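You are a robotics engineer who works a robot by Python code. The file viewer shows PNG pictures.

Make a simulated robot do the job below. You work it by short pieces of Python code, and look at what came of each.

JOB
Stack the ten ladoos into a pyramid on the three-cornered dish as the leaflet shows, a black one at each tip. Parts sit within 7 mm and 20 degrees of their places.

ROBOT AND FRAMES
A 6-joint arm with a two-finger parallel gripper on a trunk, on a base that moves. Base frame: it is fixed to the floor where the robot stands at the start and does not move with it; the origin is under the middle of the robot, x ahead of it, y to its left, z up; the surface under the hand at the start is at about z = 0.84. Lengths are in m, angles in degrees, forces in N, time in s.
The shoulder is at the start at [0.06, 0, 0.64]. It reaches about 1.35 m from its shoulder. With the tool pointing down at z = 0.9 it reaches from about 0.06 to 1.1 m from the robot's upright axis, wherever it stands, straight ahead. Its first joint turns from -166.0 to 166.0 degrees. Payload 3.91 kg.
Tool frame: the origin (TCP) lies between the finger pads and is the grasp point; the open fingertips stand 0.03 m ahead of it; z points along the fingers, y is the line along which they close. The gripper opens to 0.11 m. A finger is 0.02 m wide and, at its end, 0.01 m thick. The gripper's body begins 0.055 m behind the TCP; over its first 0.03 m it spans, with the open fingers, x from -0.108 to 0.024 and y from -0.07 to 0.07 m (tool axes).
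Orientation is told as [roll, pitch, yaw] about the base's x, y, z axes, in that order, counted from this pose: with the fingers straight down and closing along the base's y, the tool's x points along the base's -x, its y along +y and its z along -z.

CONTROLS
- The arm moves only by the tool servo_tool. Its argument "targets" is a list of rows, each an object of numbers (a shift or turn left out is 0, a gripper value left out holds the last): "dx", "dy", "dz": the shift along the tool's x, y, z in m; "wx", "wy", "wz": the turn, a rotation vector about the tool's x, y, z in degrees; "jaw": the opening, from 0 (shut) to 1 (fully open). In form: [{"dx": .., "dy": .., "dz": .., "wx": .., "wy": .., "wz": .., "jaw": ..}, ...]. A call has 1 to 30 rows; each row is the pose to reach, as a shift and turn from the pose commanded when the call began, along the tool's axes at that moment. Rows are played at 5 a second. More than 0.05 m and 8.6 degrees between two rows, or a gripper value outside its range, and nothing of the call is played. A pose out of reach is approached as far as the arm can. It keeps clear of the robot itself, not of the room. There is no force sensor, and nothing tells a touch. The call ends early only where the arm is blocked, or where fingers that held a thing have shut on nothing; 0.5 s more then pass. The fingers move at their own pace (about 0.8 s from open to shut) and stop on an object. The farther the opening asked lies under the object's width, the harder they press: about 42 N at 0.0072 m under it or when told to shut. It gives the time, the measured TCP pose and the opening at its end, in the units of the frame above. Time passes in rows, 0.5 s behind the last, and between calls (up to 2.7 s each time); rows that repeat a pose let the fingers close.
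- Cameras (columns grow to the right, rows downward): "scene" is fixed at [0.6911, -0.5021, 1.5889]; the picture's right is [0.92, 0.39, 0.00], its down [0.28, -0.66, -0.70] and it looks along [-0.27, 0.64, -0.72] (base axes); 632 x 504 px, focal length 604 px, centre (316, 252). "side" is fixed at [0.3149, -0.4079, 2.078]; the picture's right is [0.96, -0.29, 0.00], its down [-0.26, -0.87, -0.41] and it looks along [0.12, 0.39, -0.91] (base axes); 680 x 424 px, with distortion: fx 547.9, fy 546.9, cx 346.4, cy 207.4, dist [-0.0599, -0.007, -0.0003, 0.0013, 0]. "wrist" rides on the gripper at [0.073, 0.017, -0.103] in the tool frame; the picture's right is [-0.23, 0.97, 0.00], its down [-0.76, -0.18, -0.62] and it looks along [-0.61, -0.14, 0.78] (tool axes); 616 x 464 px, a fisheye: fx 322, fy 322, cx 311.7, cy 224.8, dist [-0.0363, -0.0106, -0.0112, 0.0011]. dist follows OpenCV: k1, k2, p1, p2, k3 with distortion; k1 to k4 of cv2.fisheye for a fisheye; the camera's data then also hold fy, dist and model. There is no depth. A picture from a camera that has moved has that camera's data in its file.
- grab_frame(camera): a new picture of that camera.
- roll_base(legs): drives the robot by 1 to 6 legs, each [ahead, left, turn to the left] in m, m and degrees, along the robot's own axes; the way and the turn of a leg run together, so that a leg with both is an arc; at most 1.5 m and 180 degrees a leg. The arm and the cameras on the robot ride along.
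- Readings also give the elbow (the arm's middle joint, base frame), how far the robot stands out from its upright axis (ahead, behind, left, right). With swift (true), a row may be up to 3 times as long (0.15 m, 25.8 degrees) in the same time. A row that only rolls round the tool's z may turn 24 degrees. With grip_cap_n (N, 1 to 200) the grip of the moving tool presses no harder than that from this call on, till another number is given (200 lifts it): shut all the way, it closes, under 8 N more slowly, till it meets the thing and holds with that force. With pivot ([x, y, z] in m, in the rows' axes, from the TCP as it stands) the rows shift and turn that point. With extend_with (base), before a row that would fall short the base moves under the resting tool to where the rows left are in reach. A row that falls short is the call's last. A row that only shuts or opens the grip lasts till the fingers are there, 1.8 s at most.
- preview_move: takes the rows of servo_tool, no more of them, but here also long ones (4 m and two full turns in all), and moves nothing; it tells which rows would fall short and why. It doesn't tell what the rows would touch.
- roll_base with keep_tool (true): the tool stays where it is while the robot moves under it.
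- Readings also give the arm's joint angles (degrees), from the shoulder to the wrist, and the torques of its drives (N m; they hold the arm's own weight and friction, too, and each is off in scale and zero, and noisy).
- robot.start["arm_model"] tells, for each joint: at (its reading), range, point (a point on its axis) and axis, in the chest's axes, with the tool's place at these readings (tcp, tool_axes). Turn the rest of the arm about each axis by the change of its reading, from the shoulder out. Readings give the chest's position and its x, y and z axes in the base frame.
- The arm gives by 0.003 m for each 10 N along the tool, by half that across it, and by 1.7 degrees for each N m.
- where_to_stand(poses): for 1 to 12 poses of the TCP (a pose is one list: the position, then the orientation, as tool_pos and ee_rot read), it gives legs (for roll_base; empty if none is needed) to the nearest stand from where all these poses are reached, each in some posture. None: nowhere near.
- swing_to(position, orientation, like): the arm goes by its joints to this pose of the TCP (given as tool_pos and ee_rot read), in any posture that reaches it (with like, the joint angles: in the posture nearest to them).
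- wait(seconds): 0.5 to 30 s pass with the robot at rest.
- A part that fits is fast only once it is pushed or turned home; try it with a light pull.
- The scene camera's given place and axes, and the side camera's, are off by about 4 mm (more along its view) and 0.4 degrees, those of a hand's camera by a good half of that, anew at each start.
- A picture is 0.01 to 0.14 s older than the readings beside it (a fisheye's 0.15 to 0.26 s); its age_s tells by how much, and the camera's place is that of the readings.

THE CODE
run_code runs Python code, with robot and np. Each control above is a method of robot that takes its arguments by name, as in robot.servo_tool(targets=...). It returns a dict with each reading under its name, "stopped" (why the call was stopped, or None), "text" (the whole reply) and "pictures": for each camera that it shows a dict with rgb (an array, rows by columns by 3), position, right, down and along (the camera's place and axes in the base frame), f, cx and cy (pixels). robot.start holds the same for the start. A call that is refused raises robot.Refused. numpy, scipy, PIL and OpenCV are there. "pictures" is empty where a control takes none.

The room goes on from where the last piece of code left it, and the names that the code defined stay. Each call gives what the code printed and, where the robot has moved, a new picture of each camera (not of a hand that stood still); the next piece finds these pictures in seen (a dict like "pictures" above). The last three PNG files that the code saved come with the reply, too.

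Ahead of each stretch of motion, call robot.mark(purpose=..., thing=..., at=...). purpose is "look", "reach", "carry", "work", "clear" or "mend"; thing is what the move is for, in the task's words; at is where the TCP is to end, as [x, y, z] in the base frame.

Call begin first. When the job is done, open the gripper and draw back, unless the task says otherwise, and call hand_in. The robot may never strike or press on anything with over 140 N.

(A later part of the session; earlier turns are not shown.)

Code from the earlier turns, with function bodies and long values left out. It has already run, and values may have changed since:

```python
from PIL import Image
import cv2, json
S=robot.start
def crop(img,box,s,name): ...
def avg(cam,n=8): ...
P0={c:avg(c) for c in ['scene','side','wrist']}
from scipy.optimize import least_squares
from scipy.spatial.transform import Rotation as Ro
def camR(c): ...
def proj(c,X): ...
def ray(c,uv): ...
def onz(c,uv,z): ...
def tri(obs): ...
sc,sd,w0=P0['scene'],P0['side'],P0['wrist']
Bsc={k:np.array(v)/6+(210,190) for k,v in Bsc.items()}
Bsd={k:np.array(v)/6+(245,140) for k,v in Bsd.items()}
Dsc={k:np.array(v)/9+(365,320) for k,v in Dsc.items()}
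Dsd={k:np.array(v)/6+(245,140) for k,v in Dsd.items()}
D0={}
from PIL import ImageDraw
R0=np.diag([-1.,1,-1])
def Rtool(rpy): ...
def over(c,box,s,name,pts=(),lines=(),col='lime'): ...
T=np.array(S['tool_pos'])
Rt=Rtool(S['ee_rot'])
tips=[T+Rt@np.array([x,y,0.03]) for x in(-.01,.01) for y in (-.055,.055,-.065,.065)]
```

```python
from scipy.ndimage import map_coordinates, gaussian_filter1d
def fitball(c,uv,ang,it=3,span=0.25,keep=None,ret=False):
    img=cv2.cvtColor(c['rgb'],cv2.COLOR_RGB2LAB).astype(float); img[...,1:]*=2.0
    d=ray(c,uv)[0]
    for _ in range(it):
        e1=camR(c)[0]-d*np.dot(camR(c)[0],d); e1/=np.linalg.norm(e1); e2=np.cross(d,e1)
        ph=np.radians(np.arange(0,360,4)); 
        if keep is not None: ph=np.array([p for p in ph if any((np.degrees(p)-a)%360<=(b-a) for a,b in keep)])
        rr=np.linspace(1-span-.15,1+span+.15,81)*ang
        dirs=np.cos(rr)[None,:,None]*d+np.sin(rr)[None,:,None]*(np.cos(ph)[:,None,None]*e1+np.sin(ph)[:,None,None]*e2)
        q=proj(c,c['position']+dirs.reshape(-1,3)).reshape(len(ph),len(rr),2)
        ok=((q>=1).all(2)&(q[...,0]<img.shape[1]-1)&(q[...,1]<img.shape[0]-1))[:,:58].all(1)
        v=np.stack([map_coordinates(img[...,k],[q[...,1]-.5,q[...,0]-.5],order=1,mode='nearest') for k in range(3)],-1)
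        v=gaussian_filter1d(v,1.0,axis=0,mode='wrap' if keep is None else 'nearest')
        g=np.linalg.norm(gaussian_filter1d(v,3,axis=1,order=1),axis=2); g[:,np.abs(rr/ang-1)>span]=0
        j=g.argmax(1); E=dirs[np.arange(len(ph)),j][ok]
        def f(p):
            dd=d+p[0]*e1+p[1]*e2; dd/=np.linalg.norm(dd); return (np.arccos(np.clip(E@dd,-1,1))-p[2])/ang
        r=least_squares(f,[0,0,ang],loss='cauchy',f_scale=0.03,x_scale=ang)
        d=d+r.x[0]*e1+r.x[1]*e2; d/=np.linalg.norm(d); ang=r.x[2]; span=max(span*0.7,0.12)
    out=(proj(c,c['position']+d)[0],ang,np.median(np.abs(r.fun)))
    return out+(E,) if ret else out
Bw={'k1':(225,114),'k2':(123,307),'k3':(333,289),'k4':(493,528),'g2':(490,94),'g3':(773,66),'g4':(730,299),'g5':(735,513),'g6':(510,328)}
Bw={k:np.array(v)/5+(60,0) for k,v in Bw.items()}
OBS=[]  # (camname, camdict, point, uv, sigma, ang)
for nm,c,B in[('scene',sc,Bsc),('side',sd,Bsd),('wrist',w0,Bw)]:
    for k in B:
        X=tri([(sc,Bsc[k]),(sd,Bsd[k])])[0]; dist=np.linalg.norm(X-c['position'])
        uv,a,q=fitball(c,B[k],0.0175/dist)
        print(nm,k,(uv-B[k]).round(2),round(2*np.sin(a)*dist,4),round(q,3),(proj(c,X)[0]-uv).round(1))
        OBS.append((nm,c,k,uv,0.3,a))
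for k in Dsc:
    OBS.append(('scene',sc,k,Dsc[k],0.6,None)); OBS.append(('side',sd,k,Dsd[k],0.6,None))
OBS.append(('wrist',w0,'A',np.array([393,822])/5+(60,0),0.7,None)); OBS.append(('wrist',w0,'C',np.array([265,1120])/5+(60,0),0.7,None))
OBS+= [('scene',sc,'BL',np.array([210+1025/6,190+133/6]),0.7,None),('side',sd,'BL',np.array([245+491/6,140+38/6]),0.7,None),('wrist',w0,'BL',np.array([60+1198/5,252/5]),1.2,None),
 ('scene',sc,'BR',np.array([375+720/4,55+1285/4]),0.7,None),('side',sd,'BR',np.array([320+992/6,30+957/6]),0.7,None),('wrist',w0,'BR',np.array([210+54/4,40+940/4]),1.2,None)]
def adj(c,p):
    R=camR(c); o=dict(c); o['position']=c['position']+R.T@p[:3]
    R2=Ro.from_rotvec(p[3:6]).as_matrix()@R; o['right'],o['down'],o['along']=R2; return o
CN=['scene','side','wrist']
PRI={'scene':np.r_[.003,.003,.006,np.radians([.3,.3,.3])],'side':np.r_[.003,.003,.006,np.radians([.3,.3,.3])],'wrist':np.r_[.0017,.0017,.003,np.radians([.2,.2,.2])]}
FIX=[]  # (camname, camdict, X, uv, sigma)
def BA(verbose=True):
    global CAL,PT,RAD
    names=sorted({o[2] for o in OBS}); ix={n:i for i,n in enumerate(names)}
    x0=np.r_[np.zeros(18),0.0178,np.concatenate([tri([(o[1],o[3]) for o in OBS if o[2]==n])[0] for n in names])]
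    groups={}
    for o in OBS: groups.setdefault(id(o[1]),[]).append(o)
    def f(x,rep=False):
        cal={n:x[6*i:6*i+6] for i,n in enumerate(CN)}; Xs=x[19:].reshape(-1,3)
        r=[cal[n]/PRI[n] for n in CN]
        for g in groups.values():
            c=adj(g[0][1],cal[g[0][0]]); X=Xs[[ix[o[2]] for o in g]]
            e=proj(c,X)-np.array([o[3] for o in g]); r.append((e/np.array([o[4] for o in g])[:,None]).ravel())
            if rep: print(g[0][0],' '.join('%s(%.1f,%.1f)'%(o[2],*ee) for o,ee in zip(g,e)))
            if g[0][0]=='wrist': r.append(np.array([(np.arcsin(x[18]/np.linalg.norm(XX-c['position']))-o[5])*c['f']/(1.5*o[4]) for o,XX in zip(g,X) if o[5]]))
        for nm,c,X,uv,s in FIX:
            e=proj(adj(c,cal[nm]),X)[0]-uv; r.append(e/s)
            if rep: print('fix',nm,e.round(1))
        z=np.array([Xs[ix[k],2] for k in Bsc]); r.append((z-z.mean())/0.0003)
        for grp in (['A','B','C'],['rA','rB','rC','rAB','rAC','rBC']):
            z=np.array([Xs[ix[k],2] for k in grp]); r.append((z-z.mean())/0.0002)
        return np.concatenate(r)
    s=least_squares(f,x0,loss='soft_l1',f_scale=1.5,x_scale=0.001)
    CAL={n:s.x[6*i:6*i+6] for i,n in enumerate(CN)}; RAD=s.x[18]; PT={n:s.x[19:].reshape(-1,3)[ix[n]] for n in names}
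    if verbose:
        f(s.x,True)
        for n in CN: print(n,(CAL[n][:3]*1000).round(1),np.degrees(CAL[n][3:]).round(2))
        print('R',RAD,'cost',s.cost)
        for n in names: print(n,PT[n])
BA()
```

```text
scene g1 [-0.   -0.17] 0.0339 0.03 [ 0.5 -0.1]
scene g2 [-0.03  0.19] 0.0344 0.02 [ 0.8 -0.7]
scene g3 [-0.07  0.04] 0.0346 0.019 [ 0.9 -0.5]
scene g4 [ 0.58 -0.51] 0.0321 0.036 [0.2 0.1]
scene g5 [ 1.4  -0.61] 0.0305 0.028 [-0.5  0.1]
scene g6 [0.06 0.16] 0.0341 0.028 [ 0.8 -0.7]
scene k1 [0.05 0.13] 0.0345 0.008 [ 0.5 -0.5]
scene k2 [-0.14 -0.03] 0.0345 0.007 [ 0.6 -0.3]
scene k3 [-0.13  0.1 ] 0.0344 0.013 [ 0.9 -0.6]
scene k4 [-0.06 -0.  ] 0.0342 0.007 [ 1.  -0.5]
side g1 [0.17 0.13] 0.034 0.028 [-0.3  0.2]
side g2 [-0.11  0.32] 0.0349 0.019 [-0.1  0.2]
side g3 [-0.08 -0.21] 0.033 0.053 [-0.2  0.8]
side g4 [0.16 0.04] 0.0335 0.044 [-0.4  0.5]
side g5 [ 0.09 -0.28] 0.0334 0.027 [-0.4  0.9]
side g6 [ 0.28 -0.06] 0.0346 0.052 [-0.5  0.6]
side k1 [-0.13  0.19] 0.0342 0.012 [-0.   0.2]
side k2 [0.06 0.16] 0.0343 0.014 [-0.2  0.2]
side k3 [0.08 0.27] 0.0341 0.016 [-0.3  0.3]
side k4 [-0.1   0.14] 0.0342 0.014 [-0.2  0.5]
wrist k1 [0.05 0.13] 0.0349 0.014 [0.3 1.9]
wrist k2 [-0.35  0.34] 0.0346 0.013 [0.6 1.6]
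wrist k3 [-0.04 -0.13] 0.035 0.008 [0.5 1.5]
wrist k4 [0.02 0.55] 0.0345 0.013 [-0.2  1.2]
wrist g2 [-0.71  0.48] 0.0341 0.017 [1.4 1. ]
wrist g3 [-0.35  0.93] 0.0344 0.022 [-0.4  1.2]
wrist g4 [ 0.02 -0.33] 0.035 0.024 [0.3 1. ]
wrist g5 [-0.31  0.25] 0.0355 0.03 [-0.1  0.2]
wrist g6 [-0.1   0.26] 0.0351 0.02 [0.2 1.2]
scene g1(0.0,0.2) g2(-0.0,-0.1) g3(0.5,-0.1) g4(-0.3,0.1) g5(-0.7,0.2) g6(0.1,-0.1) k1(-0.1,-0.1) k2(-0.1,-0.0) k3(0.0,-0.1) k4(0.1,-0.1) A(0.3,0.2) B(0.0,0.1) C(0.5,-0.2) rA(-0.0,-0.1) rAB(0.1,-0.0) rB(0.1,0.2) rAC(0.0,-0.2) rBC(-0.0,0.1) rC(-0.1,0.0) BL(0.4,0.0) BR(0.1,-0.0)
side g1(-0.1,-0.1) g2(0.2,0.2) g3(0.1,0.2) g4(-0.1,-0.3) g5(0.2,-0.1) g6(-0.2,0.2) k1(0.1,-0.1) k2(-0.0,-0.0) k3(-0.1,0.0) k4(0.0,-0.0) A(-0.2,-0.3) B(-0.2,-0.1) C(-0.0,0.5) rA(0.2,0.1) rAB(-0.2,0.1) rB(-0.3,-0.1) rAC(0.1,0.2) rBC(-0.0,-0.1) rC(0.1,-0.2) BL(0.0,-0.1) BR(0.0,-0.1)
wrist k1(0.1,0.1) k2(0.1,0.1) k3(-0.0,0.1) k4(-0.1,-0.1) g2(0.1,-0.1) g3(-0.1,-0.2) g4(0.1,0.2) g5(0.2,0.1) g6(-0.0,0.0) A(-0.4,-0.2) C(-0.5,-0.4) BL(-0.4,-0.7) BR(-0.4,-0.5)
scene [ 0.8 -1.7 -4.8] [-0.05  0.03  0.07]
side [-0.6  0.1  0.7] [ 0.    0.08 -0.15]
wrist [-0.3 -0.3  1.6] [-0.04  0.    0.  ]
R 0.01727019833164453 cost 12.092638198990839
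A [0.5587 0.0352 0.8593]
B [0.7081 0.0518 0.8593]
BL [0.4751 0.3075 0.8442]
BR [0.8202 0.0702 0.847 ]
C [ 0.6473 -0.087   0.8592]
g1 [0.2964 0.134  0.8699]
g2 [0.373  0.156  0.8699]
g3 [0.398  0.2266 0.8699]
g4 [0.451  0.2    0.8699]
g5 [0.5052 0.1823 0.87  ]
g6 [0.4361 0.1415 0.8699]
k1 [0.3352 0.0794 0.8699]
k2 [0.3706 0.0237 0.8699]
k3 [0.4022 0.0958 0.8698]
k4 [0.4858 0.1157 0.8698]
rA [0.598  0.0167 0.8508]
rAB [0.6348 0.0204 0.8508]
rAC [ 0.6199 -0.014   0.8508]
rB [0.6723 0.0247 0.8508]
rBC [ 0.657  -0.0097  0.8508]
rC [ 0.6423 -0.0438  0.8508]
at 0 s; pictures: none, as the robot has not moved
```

```python
for i,o in enumerate(OBS):
    if o[0]=='scene' and o[2] in('g4','g5'): OBS[i]=(o[0],o[1],o[2],Bsc[o[2]],0.3,None)
BA(False)
import itertools
def clear(p,yaw,others,op=0.05,th=0.012):
    a=np.radians(yaw); ex=np.array([np.cos(a),np.sin(a)]); ey=np.array([-np.sin(a),np.cos(a)]); m=1
    for q in others:
        d=(q-p)[:2]; x=abs(d@ex); y=abs(d@ey)
        m=min(m,np.hypot(max(x-0.01,0),max(y-op/2-th,0.017-y,0))-0.0173)
    return m
ang=lambda a,b:np.degrees(np.arctan2(*(PT[b]-PT[a])[[1,0]]))
print(ang('A','B'),ang('A','C'),ang('C','B'),ang('rA','rB'),ang('rA','rC'),ang('rC','rB'))
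Y=np.arange(-90,61,10); print('  ',Y)
for k in Bsc: print(k,np.array([int(1000*clear(PT[k],y,[PT[j] for j in Bsc if j!=k])) for y in Y]))
from functools import lru_cache
YS=np.arange(-90,50,3.)
@lru_cache(None)
def okyaws(k,rem): return tuple(y for y in YS if clear(PT[k],y,[PT[j] for j in rem if j!=k])>0.011)
ya={'BC':-23.7,'AC':36.3,'AB':-83.7,'A':-23.7,'B':36.3,'C':-83.7,'uA':-23.7,'uB':36.3,'uC':-83.7}
best=[]
for m in itertools.permutations(['BC','AC','AB']):
  for cn in itertools.permutations('ABC'):
    for u in itertools.permutations(['uA','uB','uC']):
        seq=list(m+cn+u); ys=[0]+[ya[s] for s in seq]
        best.append((np.abs(np.diff(ys)).sum(),seq))
best.sort(key=lambda t:t[0])
for cost,seq in best[:4]:
    ys=[0]+[ya[s] for s in seq]; ys.append(ys[-1]); cols='gggkkkgggk'
    @lru_cache(None)
    def go(i,rem):
        if i==10: return 0,()
        b=(1e9,())
        for k in rem:
            if k[0]!=cols[i]: continue
            oy=okyaws(k,rem)
            if not oy: continue
            y=min(oy,key=lambda y:abs(y-ys[i])+1.3*abs(y-ys[i+1])); c=abs(y-ys[i])+1.3*abs(y-ys[i+1])
            c2,r=go(i+1,tuple(j for j in rem if j!=k))
            if c+c2<b[0]: b=(c+c2,((k,float(y)),)+r)
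        return b
    print(cost,seq,go(0,tuple(Bsc)))
```

```text
6.4112440321209405 -54.03624895847542 66.31755936135858 6.1923046577732626 -53.775053055036 66.41371873043234
   [-90 -80 -70 -60 -50 -40 -30 -20 -10   0  10  20  30  40  50  60]
g1 [24 24 25 24 24 27 32 27 21 16 12 11 12 12 11 12]
g2 [ 9  9 13 18 21 19 19 20 16 12 11 12 12 11 11  9]
g3 [ 5 10 16 22 21 19 19 20 19 19 19 13  8  4  3  4]
g4 [ 1  3  8 15 10  6  4  5  5  4  5  9  8  4  1  1]
g5 [ 1  3  8 15 17 14 13 14 13 13 14 17 11  5  1  1]
g6 [2 7 6 2 1 2 2 1 3 4 5 9 5 1 0 1]
k1 [13 14 14 13 14 18 23 25 19 14 11 10 11 11 10 12]
k2 [28 33 32 27 24 23 23 24 19 14 11 10 11 11 10 12]
k3 [13 12  6  2  1  2  2  1  3  8 11 12 12 11 12 15]
k4 [ 2  7 13 19 17 14 13 14 13 13 14 10  5  1  0  1]
396.3 ['AC', 'BC', 'AB', 'C', 'A', 'B', 'uB', 'uA', 'uC'] (np.float64(401.3999999999999), (('g2', 36.0), ('g3', -24.0), ('g1', -84.0), ('k1', -84.0), ('k4', -24.0), ('k2', 36.0), ('g6', 36.0), ('g4', -24.0), ('g5', -84.0), ('k3', -84.0)))
443.7 ['BC', 'AC', 'AB', 'C', 'A', 'B', 'uB', 'uA', 'uC'] (np.float64(448.7999999999999), (('g3', -24.0), ('g2', 36.0), ('g1', -84.0), ('k1', -84.0), ('k4', -24.0), ('k2', 36.0), ('g6', 36.0), ('g4', -24.0), ('g5', -84.0), ('k3', -84.0)))
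443.7 ['BC', 'AB', 'AC', 'B', 'A', 'C', 'uC', 'uA', 'uB'] (np.float64(448.79999999999995), (('g3', -24.0), ('g1', -84.0), ('g2', 36.0), ('k1', 36.0), ('k4', -24.0), ('k2', -84.0), ('g6', -84.0), ('g4', -24.0), ('g5', 36.0), ('k3', 36.0)))
443.7 ['AB', 'BC', 'AC', 'B', 'A', 'C', 'uC', 'uA', 'uB'] (np.float64(448.19999999999993), (('g1', -84.0), ('g3', -24.0), ('g2', 36.0), ('k1', 36.0), ('k4', -24.0), ('k2', -84.0), ('g6', -84.0), ('g4', -24.0), ('g5', 36.0), ('k3', 36.0)))
at 0 s; pictures: none, as the robot has not moved
```

```python
CMD={'p':np.array(S['tool_pos']),'yaw':0.0,'jaw':1.0}
LOG=[(CMD['p'].copy(),0.0,np.array(S['tool_pos']),np.array(S['ee_rot']))]
def rows_of(poses):
    Rc=Rtool([0,0,CMD['yaw']]); out=[]
    for p,y,j in poses:
        d=Rc.T@(np.array(p)-CMD['p']); w=Ro.from_matrix(Rc.T@Rtool([0,0,y])).as_rotvec(degrees=True)
        out.append(dict(dx=float(d[0]),dy=float(d[1]),dz=float(d[2]),wx=float(w[0]),wy=float(w[1]),wz=float(w[2]),jaw=float(j)))
    return out
def play(poses,**kw):
    global LAST
    r=robot.servo_tool(targets=rows_of(poses),**kw); LAST=r
    CMD.update(p=np.array(poses[-1][0],float),yaw=poses[-1][1],jaw=poses[-1][2])
    LOG.append((CMD['p'].copy(),CMD['yaw'],np.array(r['tool_pos']),np.array(r['ee_rot'])))
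    print('t',r['clock'],'n',len(poses),'cmd',CMD['p'],round(CMD['yaw'],1),'err mm',((r['tool_pos']-CMD['p'])*1000).round(1),r['ee_rot'],'w',r['width'],'stopped',r['stopped'])
    if r['stopped']: raise RuntimeError(r['text'])
    return r
def path(ctrl,yaw=None,jaw=None,v0=0.05,v1=0.03,vmax=0.22,acc=0.35,turn=(0.0,1.0),jspan=(0.0,0.8)):
    """Bezier from the commanded pose through control points, timed smoothly"""
    C=np.array([CMD['p']]+[np.array(c,float) for c in ctrl]); t=np.linspace(0,1,800)
    Q=np.repeat(C[None],len(t),0)
    while Q.shape[1]>1: Q=Q[:,:-1]*(1-t)[:,None,None]+Q[:,1:]*t[:,None,None]
    Q=Q[:,0]; s=np.r_[0,np.cumsum(np.linalg.norm(np.diff(Q,axis=0),axis=1))]; L=s[-1]; u=s/L
    yaw=CMD['yaw'] if yaw is None else yaw; jaw=CMD['jaw'] if jaw is None else jaw
    def ramp(a,b):
        x=np.clip((u-a)/(b-a),0,1); return 0.5*x+0.5*x*x*(3-2*x)
    Yw=CMD['yaw']+(yaw-CMD['yaw'])*ramp(*turn); J=CMD['jaw']+(jaw-CMD['jaw'])*ramp(*jspan)
    ds=np.diff(s); v=np.minimum(vmax,40*ds/np.maximum(np.abs(np.diff(Yw)),1e-9)); v[0]=min(v[0],v0); v[-1]=min(v[-1],v1)
    for i in range(1,len(v)): v[i]=min(v[i],np.sqrt(v[i-1]**2+2*acc*ds[i]))
    for i in range(len(v)-2,-1,-1): v[i]=min(v[i],np.sqrt(v[i+1]**2+2*(acc*0.3 if L-s[i]<0.025 else acc)*ds[i]))
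    T=np.r_[0,np.cumsum(ds/v)]; n=int(np.ceil(T[-1]/0.2)); ts=np.linspace(0,T[-1],n+1)[1:]
    return [(np.array([np.interp(x,T,Q[:,k]) for k in range(3)]),float(np.interp(x,T,Yw)),float(np.interp(x,T,J))) for x in ts]
Z=np.array([0,0,1.]); OPEN=0.05/0.11
g=PT['g2']+0.024*Z; h=g+0.055*Z
ps=path([h+0.10*Z,h],yaw=36.2,jaw=OPEN)
print(robot.preview_move(targets=rows_of(ps))['text'])
robot.mark(purpose='reach',thing='first golden ladoo',at=g.tolist())
r=play(ps); print(r['text'])
```

```text
every row is in reach
t 3.4 n 11 cmd [0.3739 0.1564 0.9495] 36.2 err mm [-0.8 -0.5  2.9] [0.2, 0.2, 36.1] w 0.0503 stopped None
clock: 3.4
tool_pos: [0.3731, 0.1559, 0.9524]
ee_rot: [0.2, 0.2, 36.1]
width: 0.0503
joint angles: [-26.3, -23.9, 0.0, 123.2, 0.1, 80.9, -9.8]
joint torques: [0.56, -1.35, -0.41, -20.7, -0.03, -0.07, -0.05]
elbow: [-0.1186, -0.0887, 1.2021]
joints allow a turn about the tool's z of: [180.0, -160.0]
robot x, y, heading: [0.0001, 0.0012, -0.3]
stands out: [0.501, 0.305, 0.305, 0.305]
chest position: [0.0609, -0.0, 0.6394]
chest axes: [[1.0, 0.0, -0.001], [0.0, 1.0, 0.0], [0.001, 0.0, 1.0]]
at 3 s; pictures: scene, wrist, side
```

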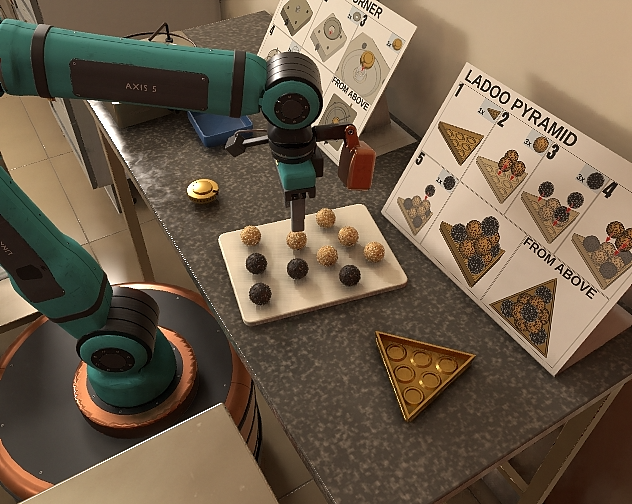

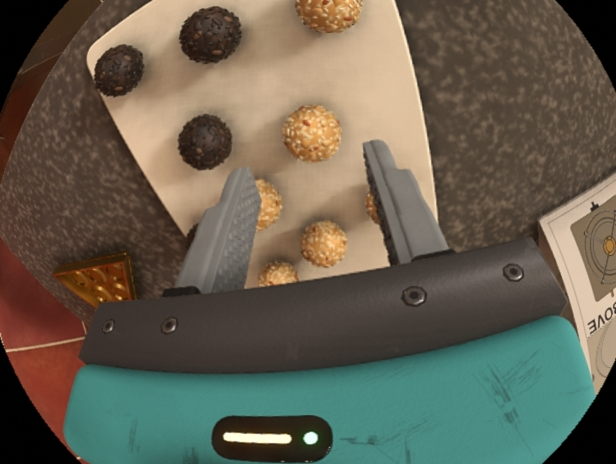

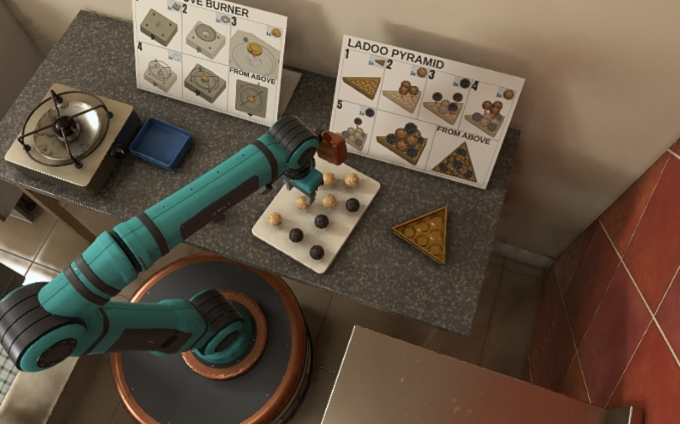

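```python
def snap(n=4): return {c:avg(c,n) for c in CN}
def cal(nm,c): return adj(c,CAL[nm])
def addballs(nm,c,names,sig=0.5,keep={}):
    cc=cal(nm,c)
    for k in names:
        uv0=proj(cc,PT[k])[0]; dist=np.linalg.norm(PT[k]-cc['position'])
        uv,a,q=fitball(c,uv0,np.arcsin(RAD/dist),keep=keep.get(k))
        print(nm,k,(uv-uv0).round(1),round(2*np.sin(a)*dist,4),round(q,3))
        OBS.append((nm,c,k,uv,sig,a))
P1=snap(); w1=P1['wrist']
T=np.array(LAST['tool_pos']); Rt=Rtool(LAST['ee_rot'])
print(Rt.T@(w1['position']-T), seen['wrist']['position'],w1['position'])
addballs('wrist',w1,['g2','k1','k2','k3','g4'])
BA()
def fingers(T,Rt,w):
    return [np.array([T+Rt@np.array([x,s*y,0.03]) for x,y in[(-.01,w/2),(.01,w/2),(.01,w/2+.01),(-.01,w/2+.01),(-.01,w/2)]]) for s in(-1,1)]
F=fingers(T,Rt,LAST['width'])
over(cal('wrist',w1),(40,0,460,320),3,'a.png',list(PT.values()),F+[np.array([T+Rt@[0,0,z] for z in np.linspace(0.024,0.082,5)])])
over(cal('scene',P1['scene']),(260,160,350,260),10,'b.png',list(PT.values()),F)
over(cal('side',P1['side']),(330,25,535,195),6,'c.png')
```

```text
[ 0.0727  0.0162 -0.1015] [0.3053 0.1261 1.0542] [0.3053 0.1261 1.0542]
wrist g2 [-0.4  0.6] 0.0346 0.03
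wrist k1 [-2.2 -0.2] 0.0352 0.007
wrist k2 [-1.8 -0.1] 0.0349 0.008
wrist k3 [-1.8  0.3] 0.0351 0.013
wrist g4 [-0.9  0.7] 0.0345 0.022
scene g1(0.0,0.2) g2(-0.0,-0.1) g3(0.3,0.1) g4(-0.1,-0.1) g5(0.1,-0.1) g6(0.0,-0.0) k1(-0.1,-0.0) k2(-0.1,-0.0) k3(-0.0,0.0) k4(-0.0,-0.0) A(0.1,0.2) B(-0.0,0.1) C(0.4,-0.3) rA(-0.1,-0.1) rAB(0.1,0.0) rB(0.1,0.2) rAC(0.0,-0.2) rBC(-0.1,0.1) rC(-0.1,0.0) BL(0.1,0.1) BR(-0.1,0.0)
side g1(-0.1,-0.1) g2(0.2,0.0) g3(0.1,0.2) g4(-0.1,-0.1) g5(0.1,0.1) g6(-0.2,0.2) k1(0.1,-0.1) k2(-0.0,-0.0) k3(-0.1,-0.0) k4(0.0,-0.1) A(-0.2,-0.3) B(-0.1,-0.2) C(0.0,0.6) rA(0.2,0.1) rAB(-0.1,0.1) rB(-0.3,-0.2) rAC(0.1,0.2) rBC(0.0,-0.2) rC(0.1,-0.2) BL(0.1,-0.2) BR(0.2,-0.2)
wrist k1(-0.1,0.1) k2(0.0,0.1) k3(-0.1,0.1) k4(-0.0,0.0) g2(0.2,-0.2) g3(-0.0,-0.3) g4(-0.1,0.2) g5(-0.0,-0.0) g6(0.1,0.1) A(-0.2,-0.1) C(-0.3,-0.3) BL(-0.2,-0.3) BR(-0.0,-0.1)
wrist g2(-0.3,-0.1) k1(0.2,-0.0) k2(0.0,0.1) k3(0.1,-0.0) g4(0.1,0.1)
scene [ 0.3 -1.6 -6.1] [-0.08 -0.1   0.15]
side [-0.3 -0.3  2.4] [-0.01  0.01 -0.1 ]
wrist [-0.5  0.3  3.3] [0.05 0.1  0.14]
R 0.01723606699963407 cost 9.466868389163633
A [0.5604 0.035  0.861 ]
B [0.7098 0.0517 0.861 ]
BL [0.4771 0.3061 0.847 ]
BR [0.8219 0.07   0.8489]
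C [ 0.6489 -0.0871  0.861 ]
g1 [0.2988 0.1334 0.8717]
g2 [0.3752 0.1556 0.8718]
g3 [0.4001 0.2257 0.8718]
g4 [0.4527 0.1989 0.8715]
g5 [0.5064 0.1812 0.8717]
g6 [0.4381 0.1409 0.8717]
k1 [0.3376 0.0788 0.8717]
k2 [0.3727 0.0233 0.8716]
k3 [0.4044 0.0952 0.8717]
k4 [0.4876 0.1153 0.8716]
rA [0.5998 0.0168 0.8522]
rAB [0.6367 0.0206 0.8522]
rAC [ 0.6217 -0.0139  0.8522]
rB [0.6741 0.0249 0.8522]
rBC [ 0.6588 -0.0095  0.8522]
rC [ 0.6441 -0.0437  0.8522]
at 3 s; pictures: a.png, b.png, c.png
```

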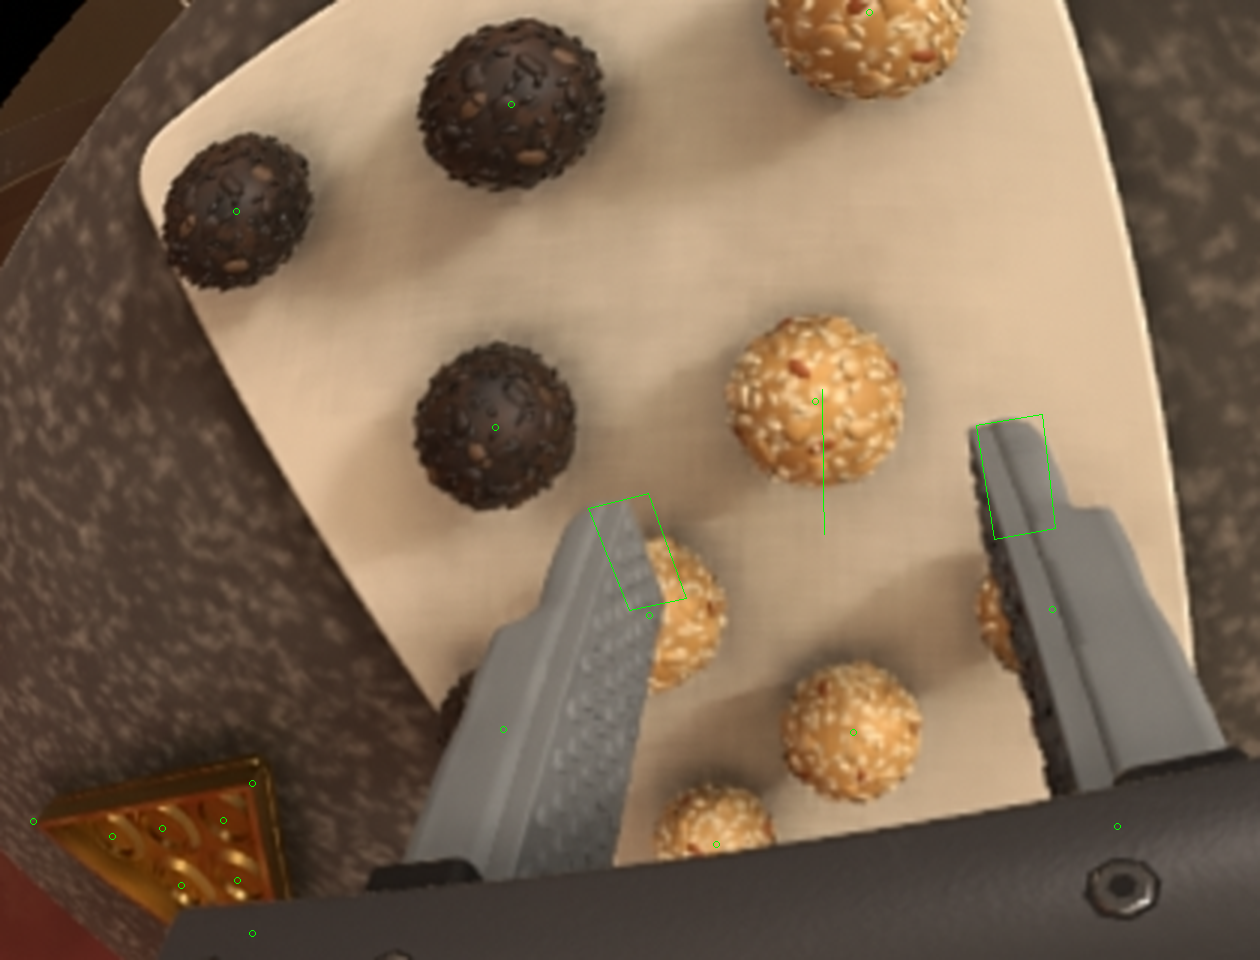

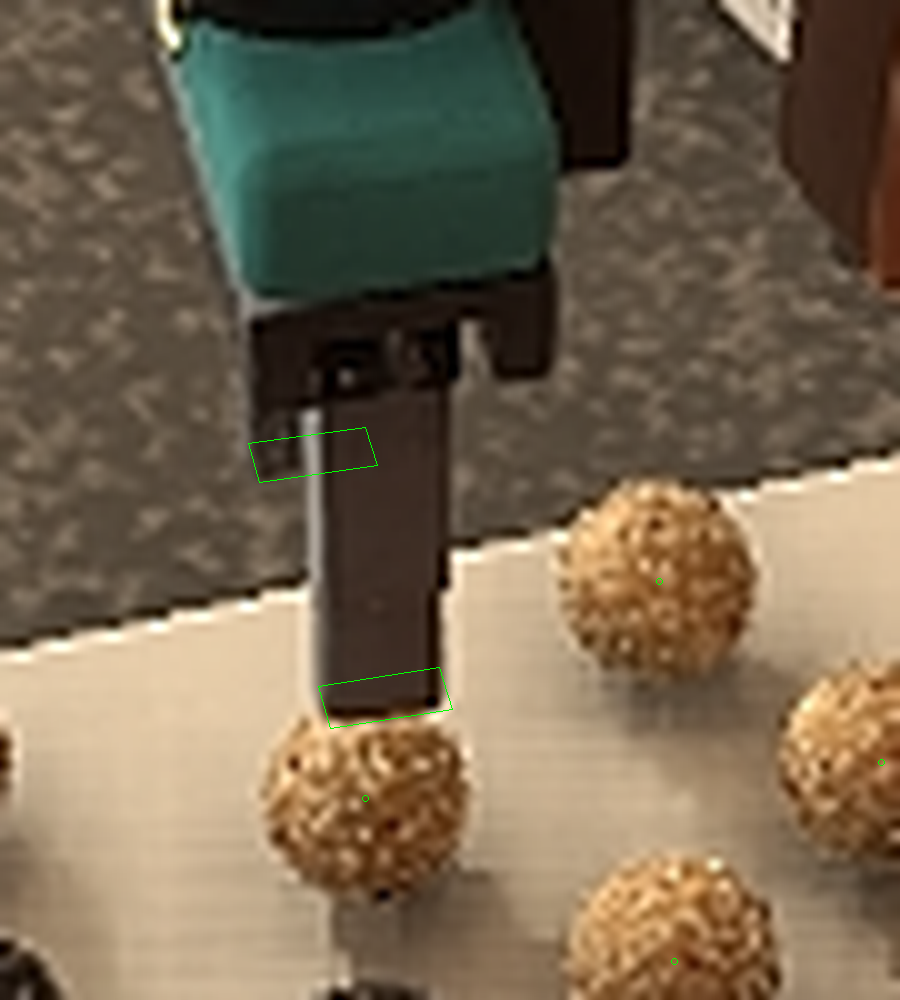

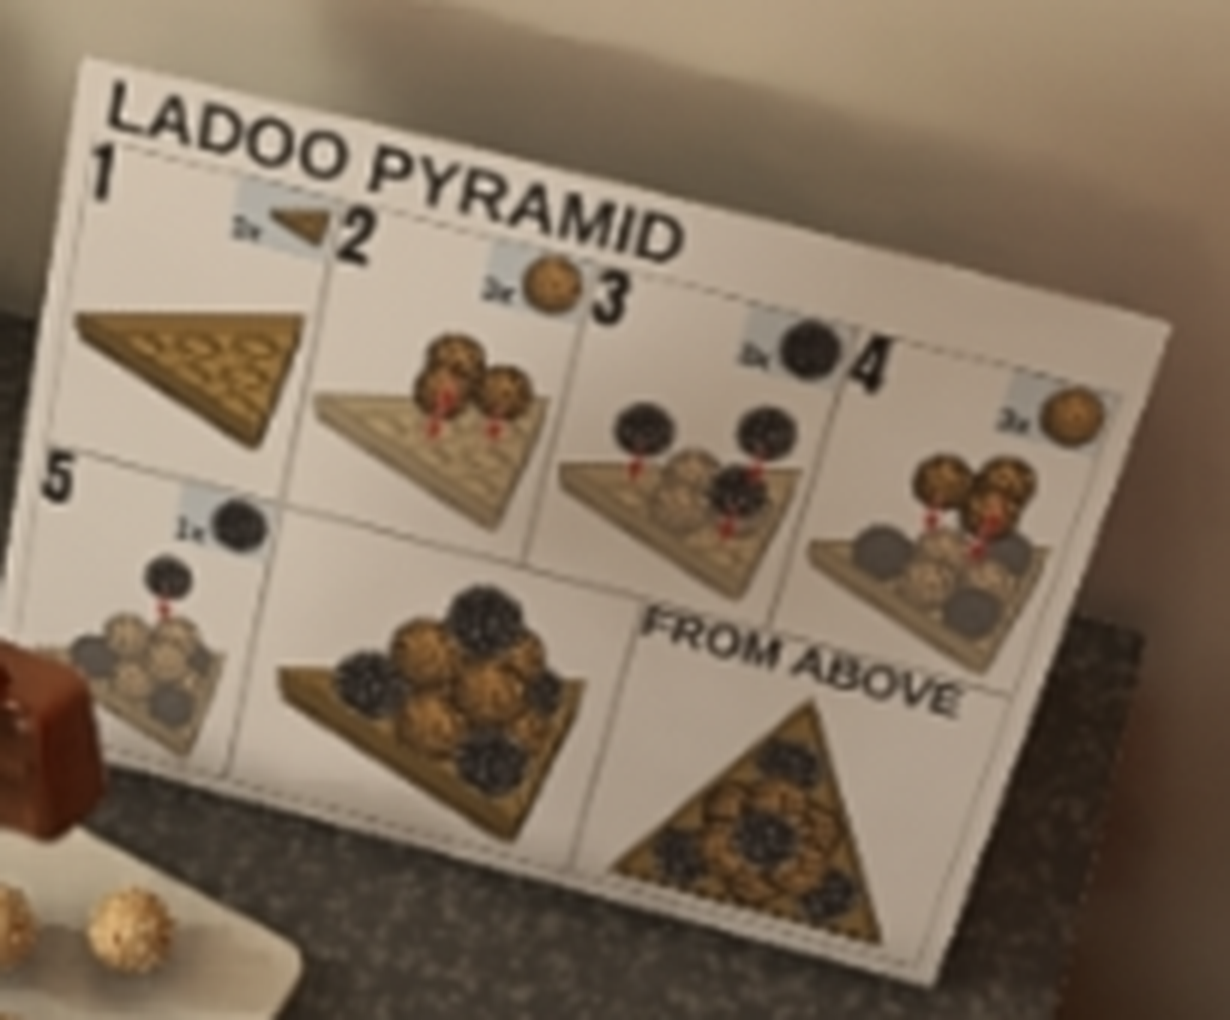

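```python
gf=robot.grab_frame(camera='wrist'); print({k:v for k,v in gf.items() if k!='pictures'}); print(LAST['pictures'].keys())
if 'wrist' in LAST['pictures']: print(LAST['pictures']['wrist']['position'])
r=robot.wait(seconds=0.5); print(r['tool_pos'],r['ee_rot'],r['width'],r['joint torques'])
w=robot.grab_frame(camera='wrist')['pictures']['wrist']
T=np.array(r['tool_pos']); Rt=Rtool(r['ee_rot'])
print(w['position'],Rt.T@(w['position']-T),camR(w)@Rt)
def mosaic(items,s,name):
    ims=[Image.fromarray(i).crop(b).resize(((b[2]-b[0])*s,(b[3]-b[1])*s),Image.BICUBIC) for i,b in items]
    o=Image.new('RGB',(sum(i.width for i in ims),max(i.height for i in ims))); x=0
    for i in ims: o.paste(i,(x,0)); x+=i.width
    o.save(name)
mosaic([(w0['rgb'],(160,170,220,240)),(w0['rgb'],(410,115,470,185))],10,'a.png')
mosaic([(w1['rgb'],(215,155,275,225)),(w1['rgb'],(345,130,405,200))],10,'b.png')
```

```text
{'stopped': None, 'text': 'taken', 'taken': ''}
dict_keys([])
[0.3731, 0.156, 0.9525] [0.3, 0.2, 36.1] 0.0503 [0.91, -0.91, -0.01, -20.77, 0.05, -0.12, -0.09]
[0.3054 0.1262 1.0542] [ 0.0726  0.0163 -0.1014] [[-0.2268  0.9739  0.0001]
 [-0.7608 -0.1771 -0.6244]
 [-0.6081 -0.1417  0.7811]]
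at 4 s; pictures: scene, wrist, side, a.png, b.png
```

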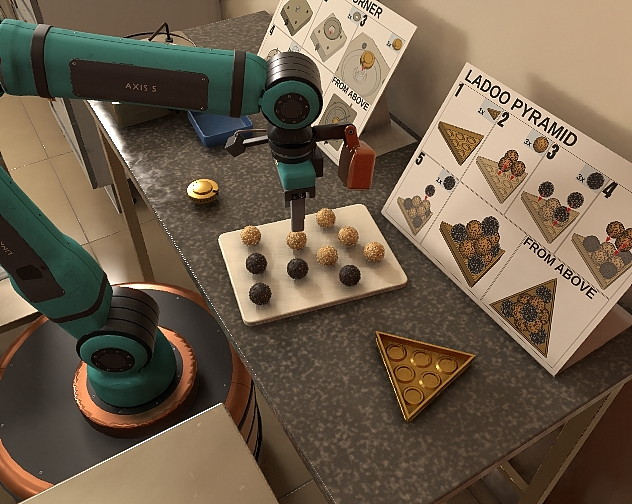

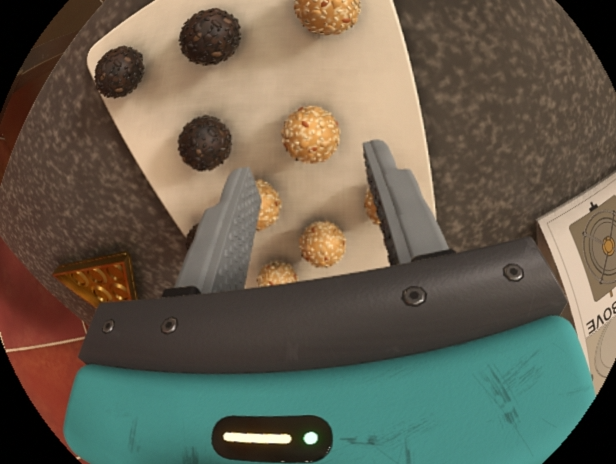

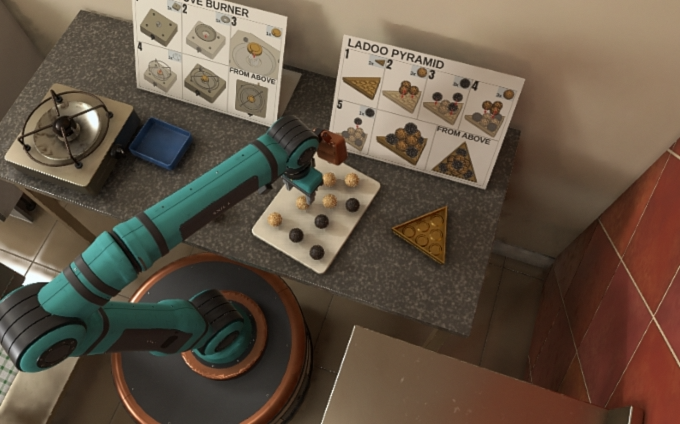

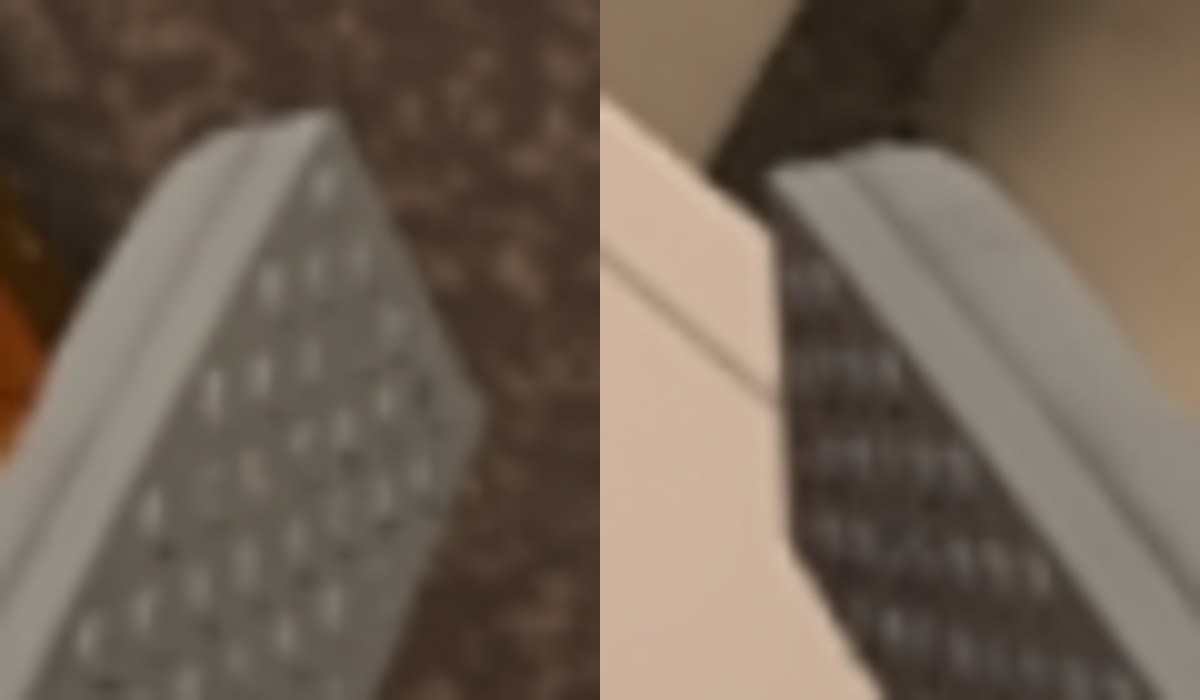

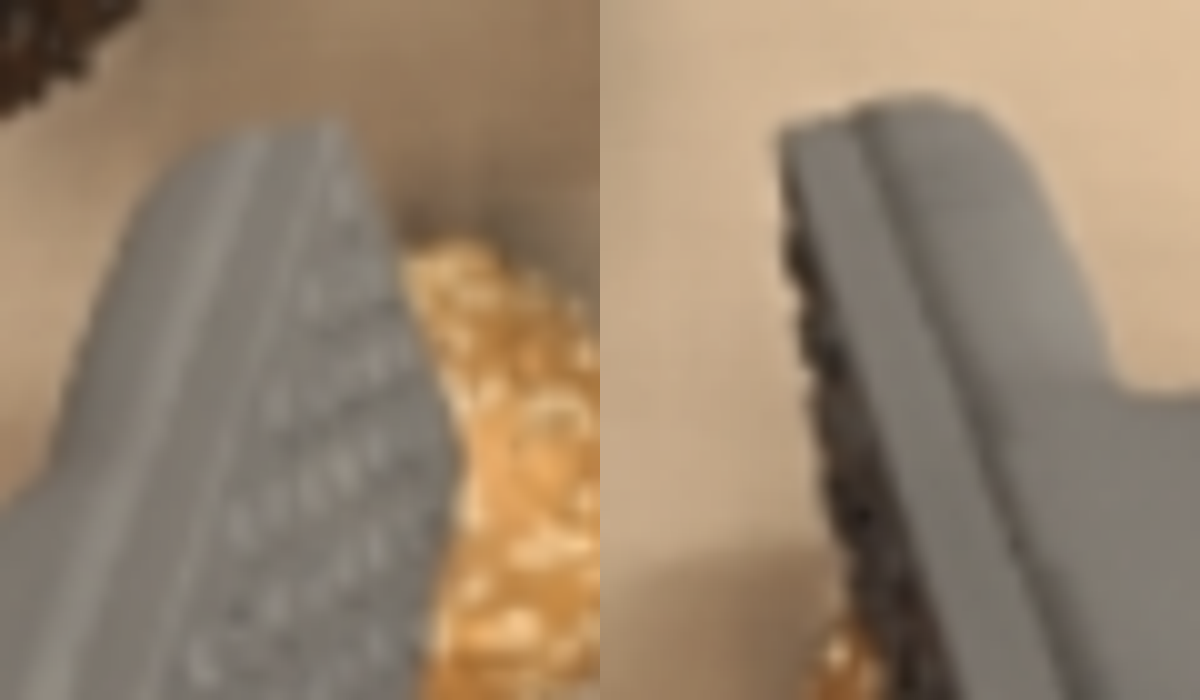

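```python
OBS=[o for o in OBS if o[1] is not w1]
P1=snap(); w1=P1['wrist']; addballs('wrist',w1,['g2','k1','k2','k3','g4'])
Mp=np.array([0.073,0.017,-0.1027]); 
MR=camR(dict(right=[-0.228,0.9737,0],down=[-0.7616,-0.1784,-0.623],along=[-0.6066,-0.142,0.7822]))
def wcam(T,Rt,p=None):
    c={k:w0[k] for k in('f','fy','cx','cy','dist','model')}; c['position']=T+Rt@Mp; c['right'],c['down'],c['along']=MR@Rt.T
    return adj(c,CAL['wrist'] if p is None else p)
def toolfrom(c):
    Rt=camR(c).T@MR; return c['position']-Rt@Mp,Rt
FC=[(0.11,-1,1,(193.4,180.7)),(0.11,-1,-1,(208.5,210.7)),(0.11,1,1,(426.6,132.0)),(0.11,1,-1,(429.2,169.5)),(0.0502,-1,1,(249.0,166.5)),(0.0502,-1,-1,(261.7,200.5)),(0.0502,1,1,(362.7,142.5))]
VIEWS={id(w0):(w0,LOG[0]),id(w1):(w1,LOG[1])}
SAMEZ=[list(Bsc),['A','B','C'],['rA','rB','rC','rAB','rAC','rBC']]
def BA(verbose=True):
    global CAL,PT,RAD,VP,FG,OFF
    names=sorted({o[2] for o in OBS}); ix={n:i for i,n in enumerate(names)}; vid=list(VIEWS); nv=len(vid)
    x0=np.r_[np.concatenate([CAL[n] for n in CN]),RAD,0.001,0.01,0.03,np.zeros(3),np.zeros(6*nv),np.concatenate([PT[n] for n in names])]
    groups={}
    for o in OBS: groups.setdefault(id(o[1]),[]).append(o)
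    base={v:toolfrom(VIEWS[v][0]) for v in vid}; Rr={v:Rtool(VIEWS[v][1][3]) for v in vid}
    def poses(x): return {v:(base[v][0]+x[25+6*i:28+6*i],Ro.from_rotvec(x[28+6*i:31+6*i]).as_matrix()@base[v][1]) for i,v in enumerate(vid)}
    def f(x,rep=False):
        cl={n:x[6*i:6*i+6] for i,n in enumerate(CN)}; Xs=x[25+6*nv:].reshape(-1,3); vp=poses(x)
        r=[cl[n]/PRI[n] for n in CN]+[(x[19:22]-[0.0005,0.01,0.03])/[0.001,0.001,0.0005]]
        c=wcam(np.zeros(3),np.eye(3),cl['wrist'])
        e=proj(c,np.array([[sx*x[20],sy*(w/2+x[19]),x[21]] for w,sy,sx,uv in FC]))-np.array([o[3] for o in FC]); r.append(e.ravel()/0.6)
        if rep: print('fingers',e.round(1).ravel())
        for v in vid:
            T,Rt=vp[v]; lg=VIEWS[v][1]
            r+=[(T-base[v][0])/0.0007,Ro.from_matrix(Rt@base[v][1].T).as_rotvec()/0.002,(T-lg[2])/0.001,Ro.from_matrix(Rt@Rr[v].T).as_rotvec()/0.003,(T-lg[0]-x[22:25])/0.001]
            if rep: print('view: -cam',((T-base[v][0])*1e3).round(1),'-read',((T-lg[2])*1e3).round(1),'-cmd',((T-lg[0])*1e3).round(1),Ro.from_matrix(Rt@R0).as_euler('xyz',degrees=True).round(2))
        for gid,g in groups.items():
            c=wcam(*vp[gid],cl['wrist']) if g[0][0]=='wrist' else adj(g[0][1],cl[g[0][0]]); X=Xs[[ix[o[2]] for o in g]]
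            e=proj(c,X)-np.array([o[3] for o in g]); r.append((e/np.array([o[4] for o in g])[:,None]).ravel())
            if rep: print(g[0][0],' '.join('%s(%.1f,%.1f)'%(o[2],*ee) for o,ee in zip(g,e)))
            if g[0][0]=='wrist': r.append(np.array([(np.arcsin(x[18]/np.linalg.norm(XX-c['position']))-o[5])*c['f']/(1.5*o[4]) for o,XX in zip(g,X) if o[5]]))
        for grp in SAMEZ:
            z=np.array([Xs[ix[k],2] for k in grp]); r.append((z-z.mean())/0.0002)
        return np.concatenate(r)
    s=least_squares(f,x0,loss='soft_l1',f_scale=1.5,x_scale=0.001,max_nfev=25)
    x=s.x; CAL={n:x[6*i:6*i+6] for i,n in enumerate(CN)}; RAD=x[18]; FG=x[19:22]; OFF=x[22:25]; VP=poses(x); PT.update({n:x[25+6*nv:].reshape(-1,3)[ix[n]] for n in names})
    if verbose:
        f(x,True)
        for n in CN: print(n,(CAL[n][:3]*1000).round(1),np.degrees(CAL[n][3:]).round(2))
        print('R',RAD,'FG',FG,'OFF',OFF,'cost',s.cost)
        print('; '.join('%s %s'%(n,PT[n]) for n in names))
BA()
T,Rt=VP[id(w1)]; print('ball in tool',Rt.T@(PT['g2']-T))
```

```text
wrist g2 [-0.7  1.2] 0.0344 0.017
wrist k1 [-0.4  1.9] 0.0347 0.008
wrist k2 [0.4 1.4] 0.0344 0.013
wrist k3 [-0.2  1. ] 0.0346 0.012
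wrist g4 [-1.9  0.3] 0.0342 0.017
fingers [ 0.1 -0.   0.   1.1  0.2  0.1 -0.5 -0.4 -0.  -0.1  0.1 -0.2  0.1 -0. ]
view: -cam [ 0.  -0.4 -0. ] -read [-0.3  0.6  0.5] -cmd [-0.3  0.6  0.5] [-0.03 -0.03  0.01]
view: -cam [-0.2  0.   0.1] -read [ 0.6 -0.  -1. ] -cmd [-0.2 -0.5  1.9] [ 0.24  0.13 36.18]
scene g1(0.0,0.2) g2(-0.1,-0.1) g3(0.3,0.1) g4(-0.1,-0.1) g5(0.1,-0.1) g6(0.0,-0.0) k1(-0.1,-0.0) k2(-0.1,-0.1) k3(-0.0,-0.0) k4(-0.0,-0.0) A(0.2,0.2) B(-0.0,0.1) C(0.5,-0.3) rA(-0.1,-0.1) rAB(0.1,0.0) rB(0.1,0.2) rAC(0.0,-0.1) rBC(-0.1,0.1) rC(-0.1,0.0) BL(0.1,0.1) BR(-0.1,0.0)
side g1(-0.1,-0.1) g2(0.2,0.0) g3(0.1,0.2) g4(-0.0,-0.1) g5(0.1,0.1) g6(-0.2,0.2) k1(0.1,-0.1) k2(-0.0,-0.1) k3(-0.1,-0.0) k4(0.0,-0.1) A(-0.2,-0.3) B(-0.1,-0.2) C(0.0,0.5) rA(0.2,0.1) rAB(-0.1,0.1) rB(-0.3,-0.2) rAC(0.1,0.2) rBC(0.0,-0.2) rC(0.1,-0.2) BL(0.1,-0.2) BR(0.2,-0.2)
wrist k1(-0.0,0.1) k2(0.0,0.1) k3(-0.0,0.0) k4(-0.0,0.0) g2(0.3,-0.2) g3(0.0,-0.2) g4(-0.2,0.3) g5(-0.0,-0.1) g6(0.1,0.1) A(-0.2,-0.2) C(-0.4,-0.3) BL(-0.2,-0.3) BR(-0.1,-0.2)
wrist g2(-0.4,-0.1) k1(0.1,-0.0) k2(-0.1,0.1) k3(-0.0,0.0) g4(0.4,0.1)
scene [ 0.8 -1.7 -5.5] [-0.06 -0.13  0.14]
side [-0.4 -0.5  2.7] [-0.04 -0.   -0.12]
wrist [1.  0.1 3.5] [ 0.01 -0.02  0.08]
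R 0.017302127200843523 FG [0.0014 0.0098 0.03  ] OFF [-0.0003  0.0001  0.0012] cost 15.104986776018983
A [0.5611 0.0364 0.8592]; B [0.7108 0.0532 0.8592]; BL [0.4777 0.3081 0.8451]; BR [0.823  0.0715 0.8471]; C [ 0.6497 -0.0858  0.8592]; g1 [0.2991 0.1351 0.87  ]; g2 [0.3756 0.1573 0.8701]; g3 [0.4005 0.2274 0.8701]; g4 [0.4533 0.2004 0.87  ]; g5 [0.5071 0.1828 0.87  ]; g6 [0.4386 0.1425 0.87  ]; k1 [0.3379 0.0804 0.87  ]; k2 [0.3731 0.0248 0.87  ]; k3 [0.4048 0.0968 0.87  ]; k4 [0.4882 0.1168 0.87  ]; rA [0.6005 0.0182 0.8505]; rAB [0.6374 0.022  0.8505]; rAC [ 0.6225 -0.0126  0.8505]; rB [0.6749 0.0263 0.8505]; rBC [ 0.6596 -0.0082  0.8505]; rC [ 0.6449 -0.0424  0.8505]
ball in tool [-0.0025 -0.0003  0.0813]
at 4 s; pictures: none, as the robot has not moved
```

```python
OF=np.array([-0.0003,-0.0003,0.0015])
g=PT['g2']+0.0235*Z-OF
robot.mark(purpose='reach',thing='first golden ladoo',at=g.tolist())
ps=path([g+0.03*Z,g]); ps.append((g,CMD['yaw'],CMD['jaw'])) if False else None
play(ps)
play([(g,CMD['yaw'],0.0)],grip_cap_n=8)
P2=snap(); w2=P2['wrist']
c0=wcam(np.zeros(3),np.eye(3)); 
def held(w,name='a.png'):
    c=wcam(np.zeros(3),np.eye(3)); c['rgb']=w['rgb']; X=np.array([0,0,0.024]); dist=np.linalg.norm(X-c['position'])
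    uv,a,q,E=fitball(c,proj(c,X)[0],np.arcsin(RAD/dist),keep=[(35,125),(205,310)],ret=True,span=0.2)
    d=ray(c,uv)[0]; Xb=c['position']+d*RAD/np.sin(a)
    print('held: uv',uv.round(1),'in tool',Xb,'fit',round(q,3),' if x=0:',c['position']-d*c['position'][0]/d[0])
    over(c,(190,60,450,290),4,name,list(c['position']+E)+[Xb]); return Xb
held(w2)
T,Rt=toolfrom(w2); print(T-CMD['p'],Rt.T@(PT['g2']-T))
```

```text
t 5.3 n 5 cmd [0.3759 0.1576 0.8921] 36.2 err mm [-1.4 -1.3  0.5] [0.3, 0.2, 36.1] w 0.0503 stopped None
t 6.6 n 1 cmd [0.3759 0.1576 0.8921] 36.2 err mm [-1.5 -1.5  0.6] [0.3, 0.2, 36.1] w 0.034 stopped None
held: uv [310.8 182.2] in tool [-0.0006  0.0005  0.0219] fit 0.008  if x=0: [0.     0.0006 0.0208]
[-0.001  -0.0011  0.0022] [-0.0011  0.0002  0.0242]
at 7 s; pictures: scene, wrist, side, a.png
```

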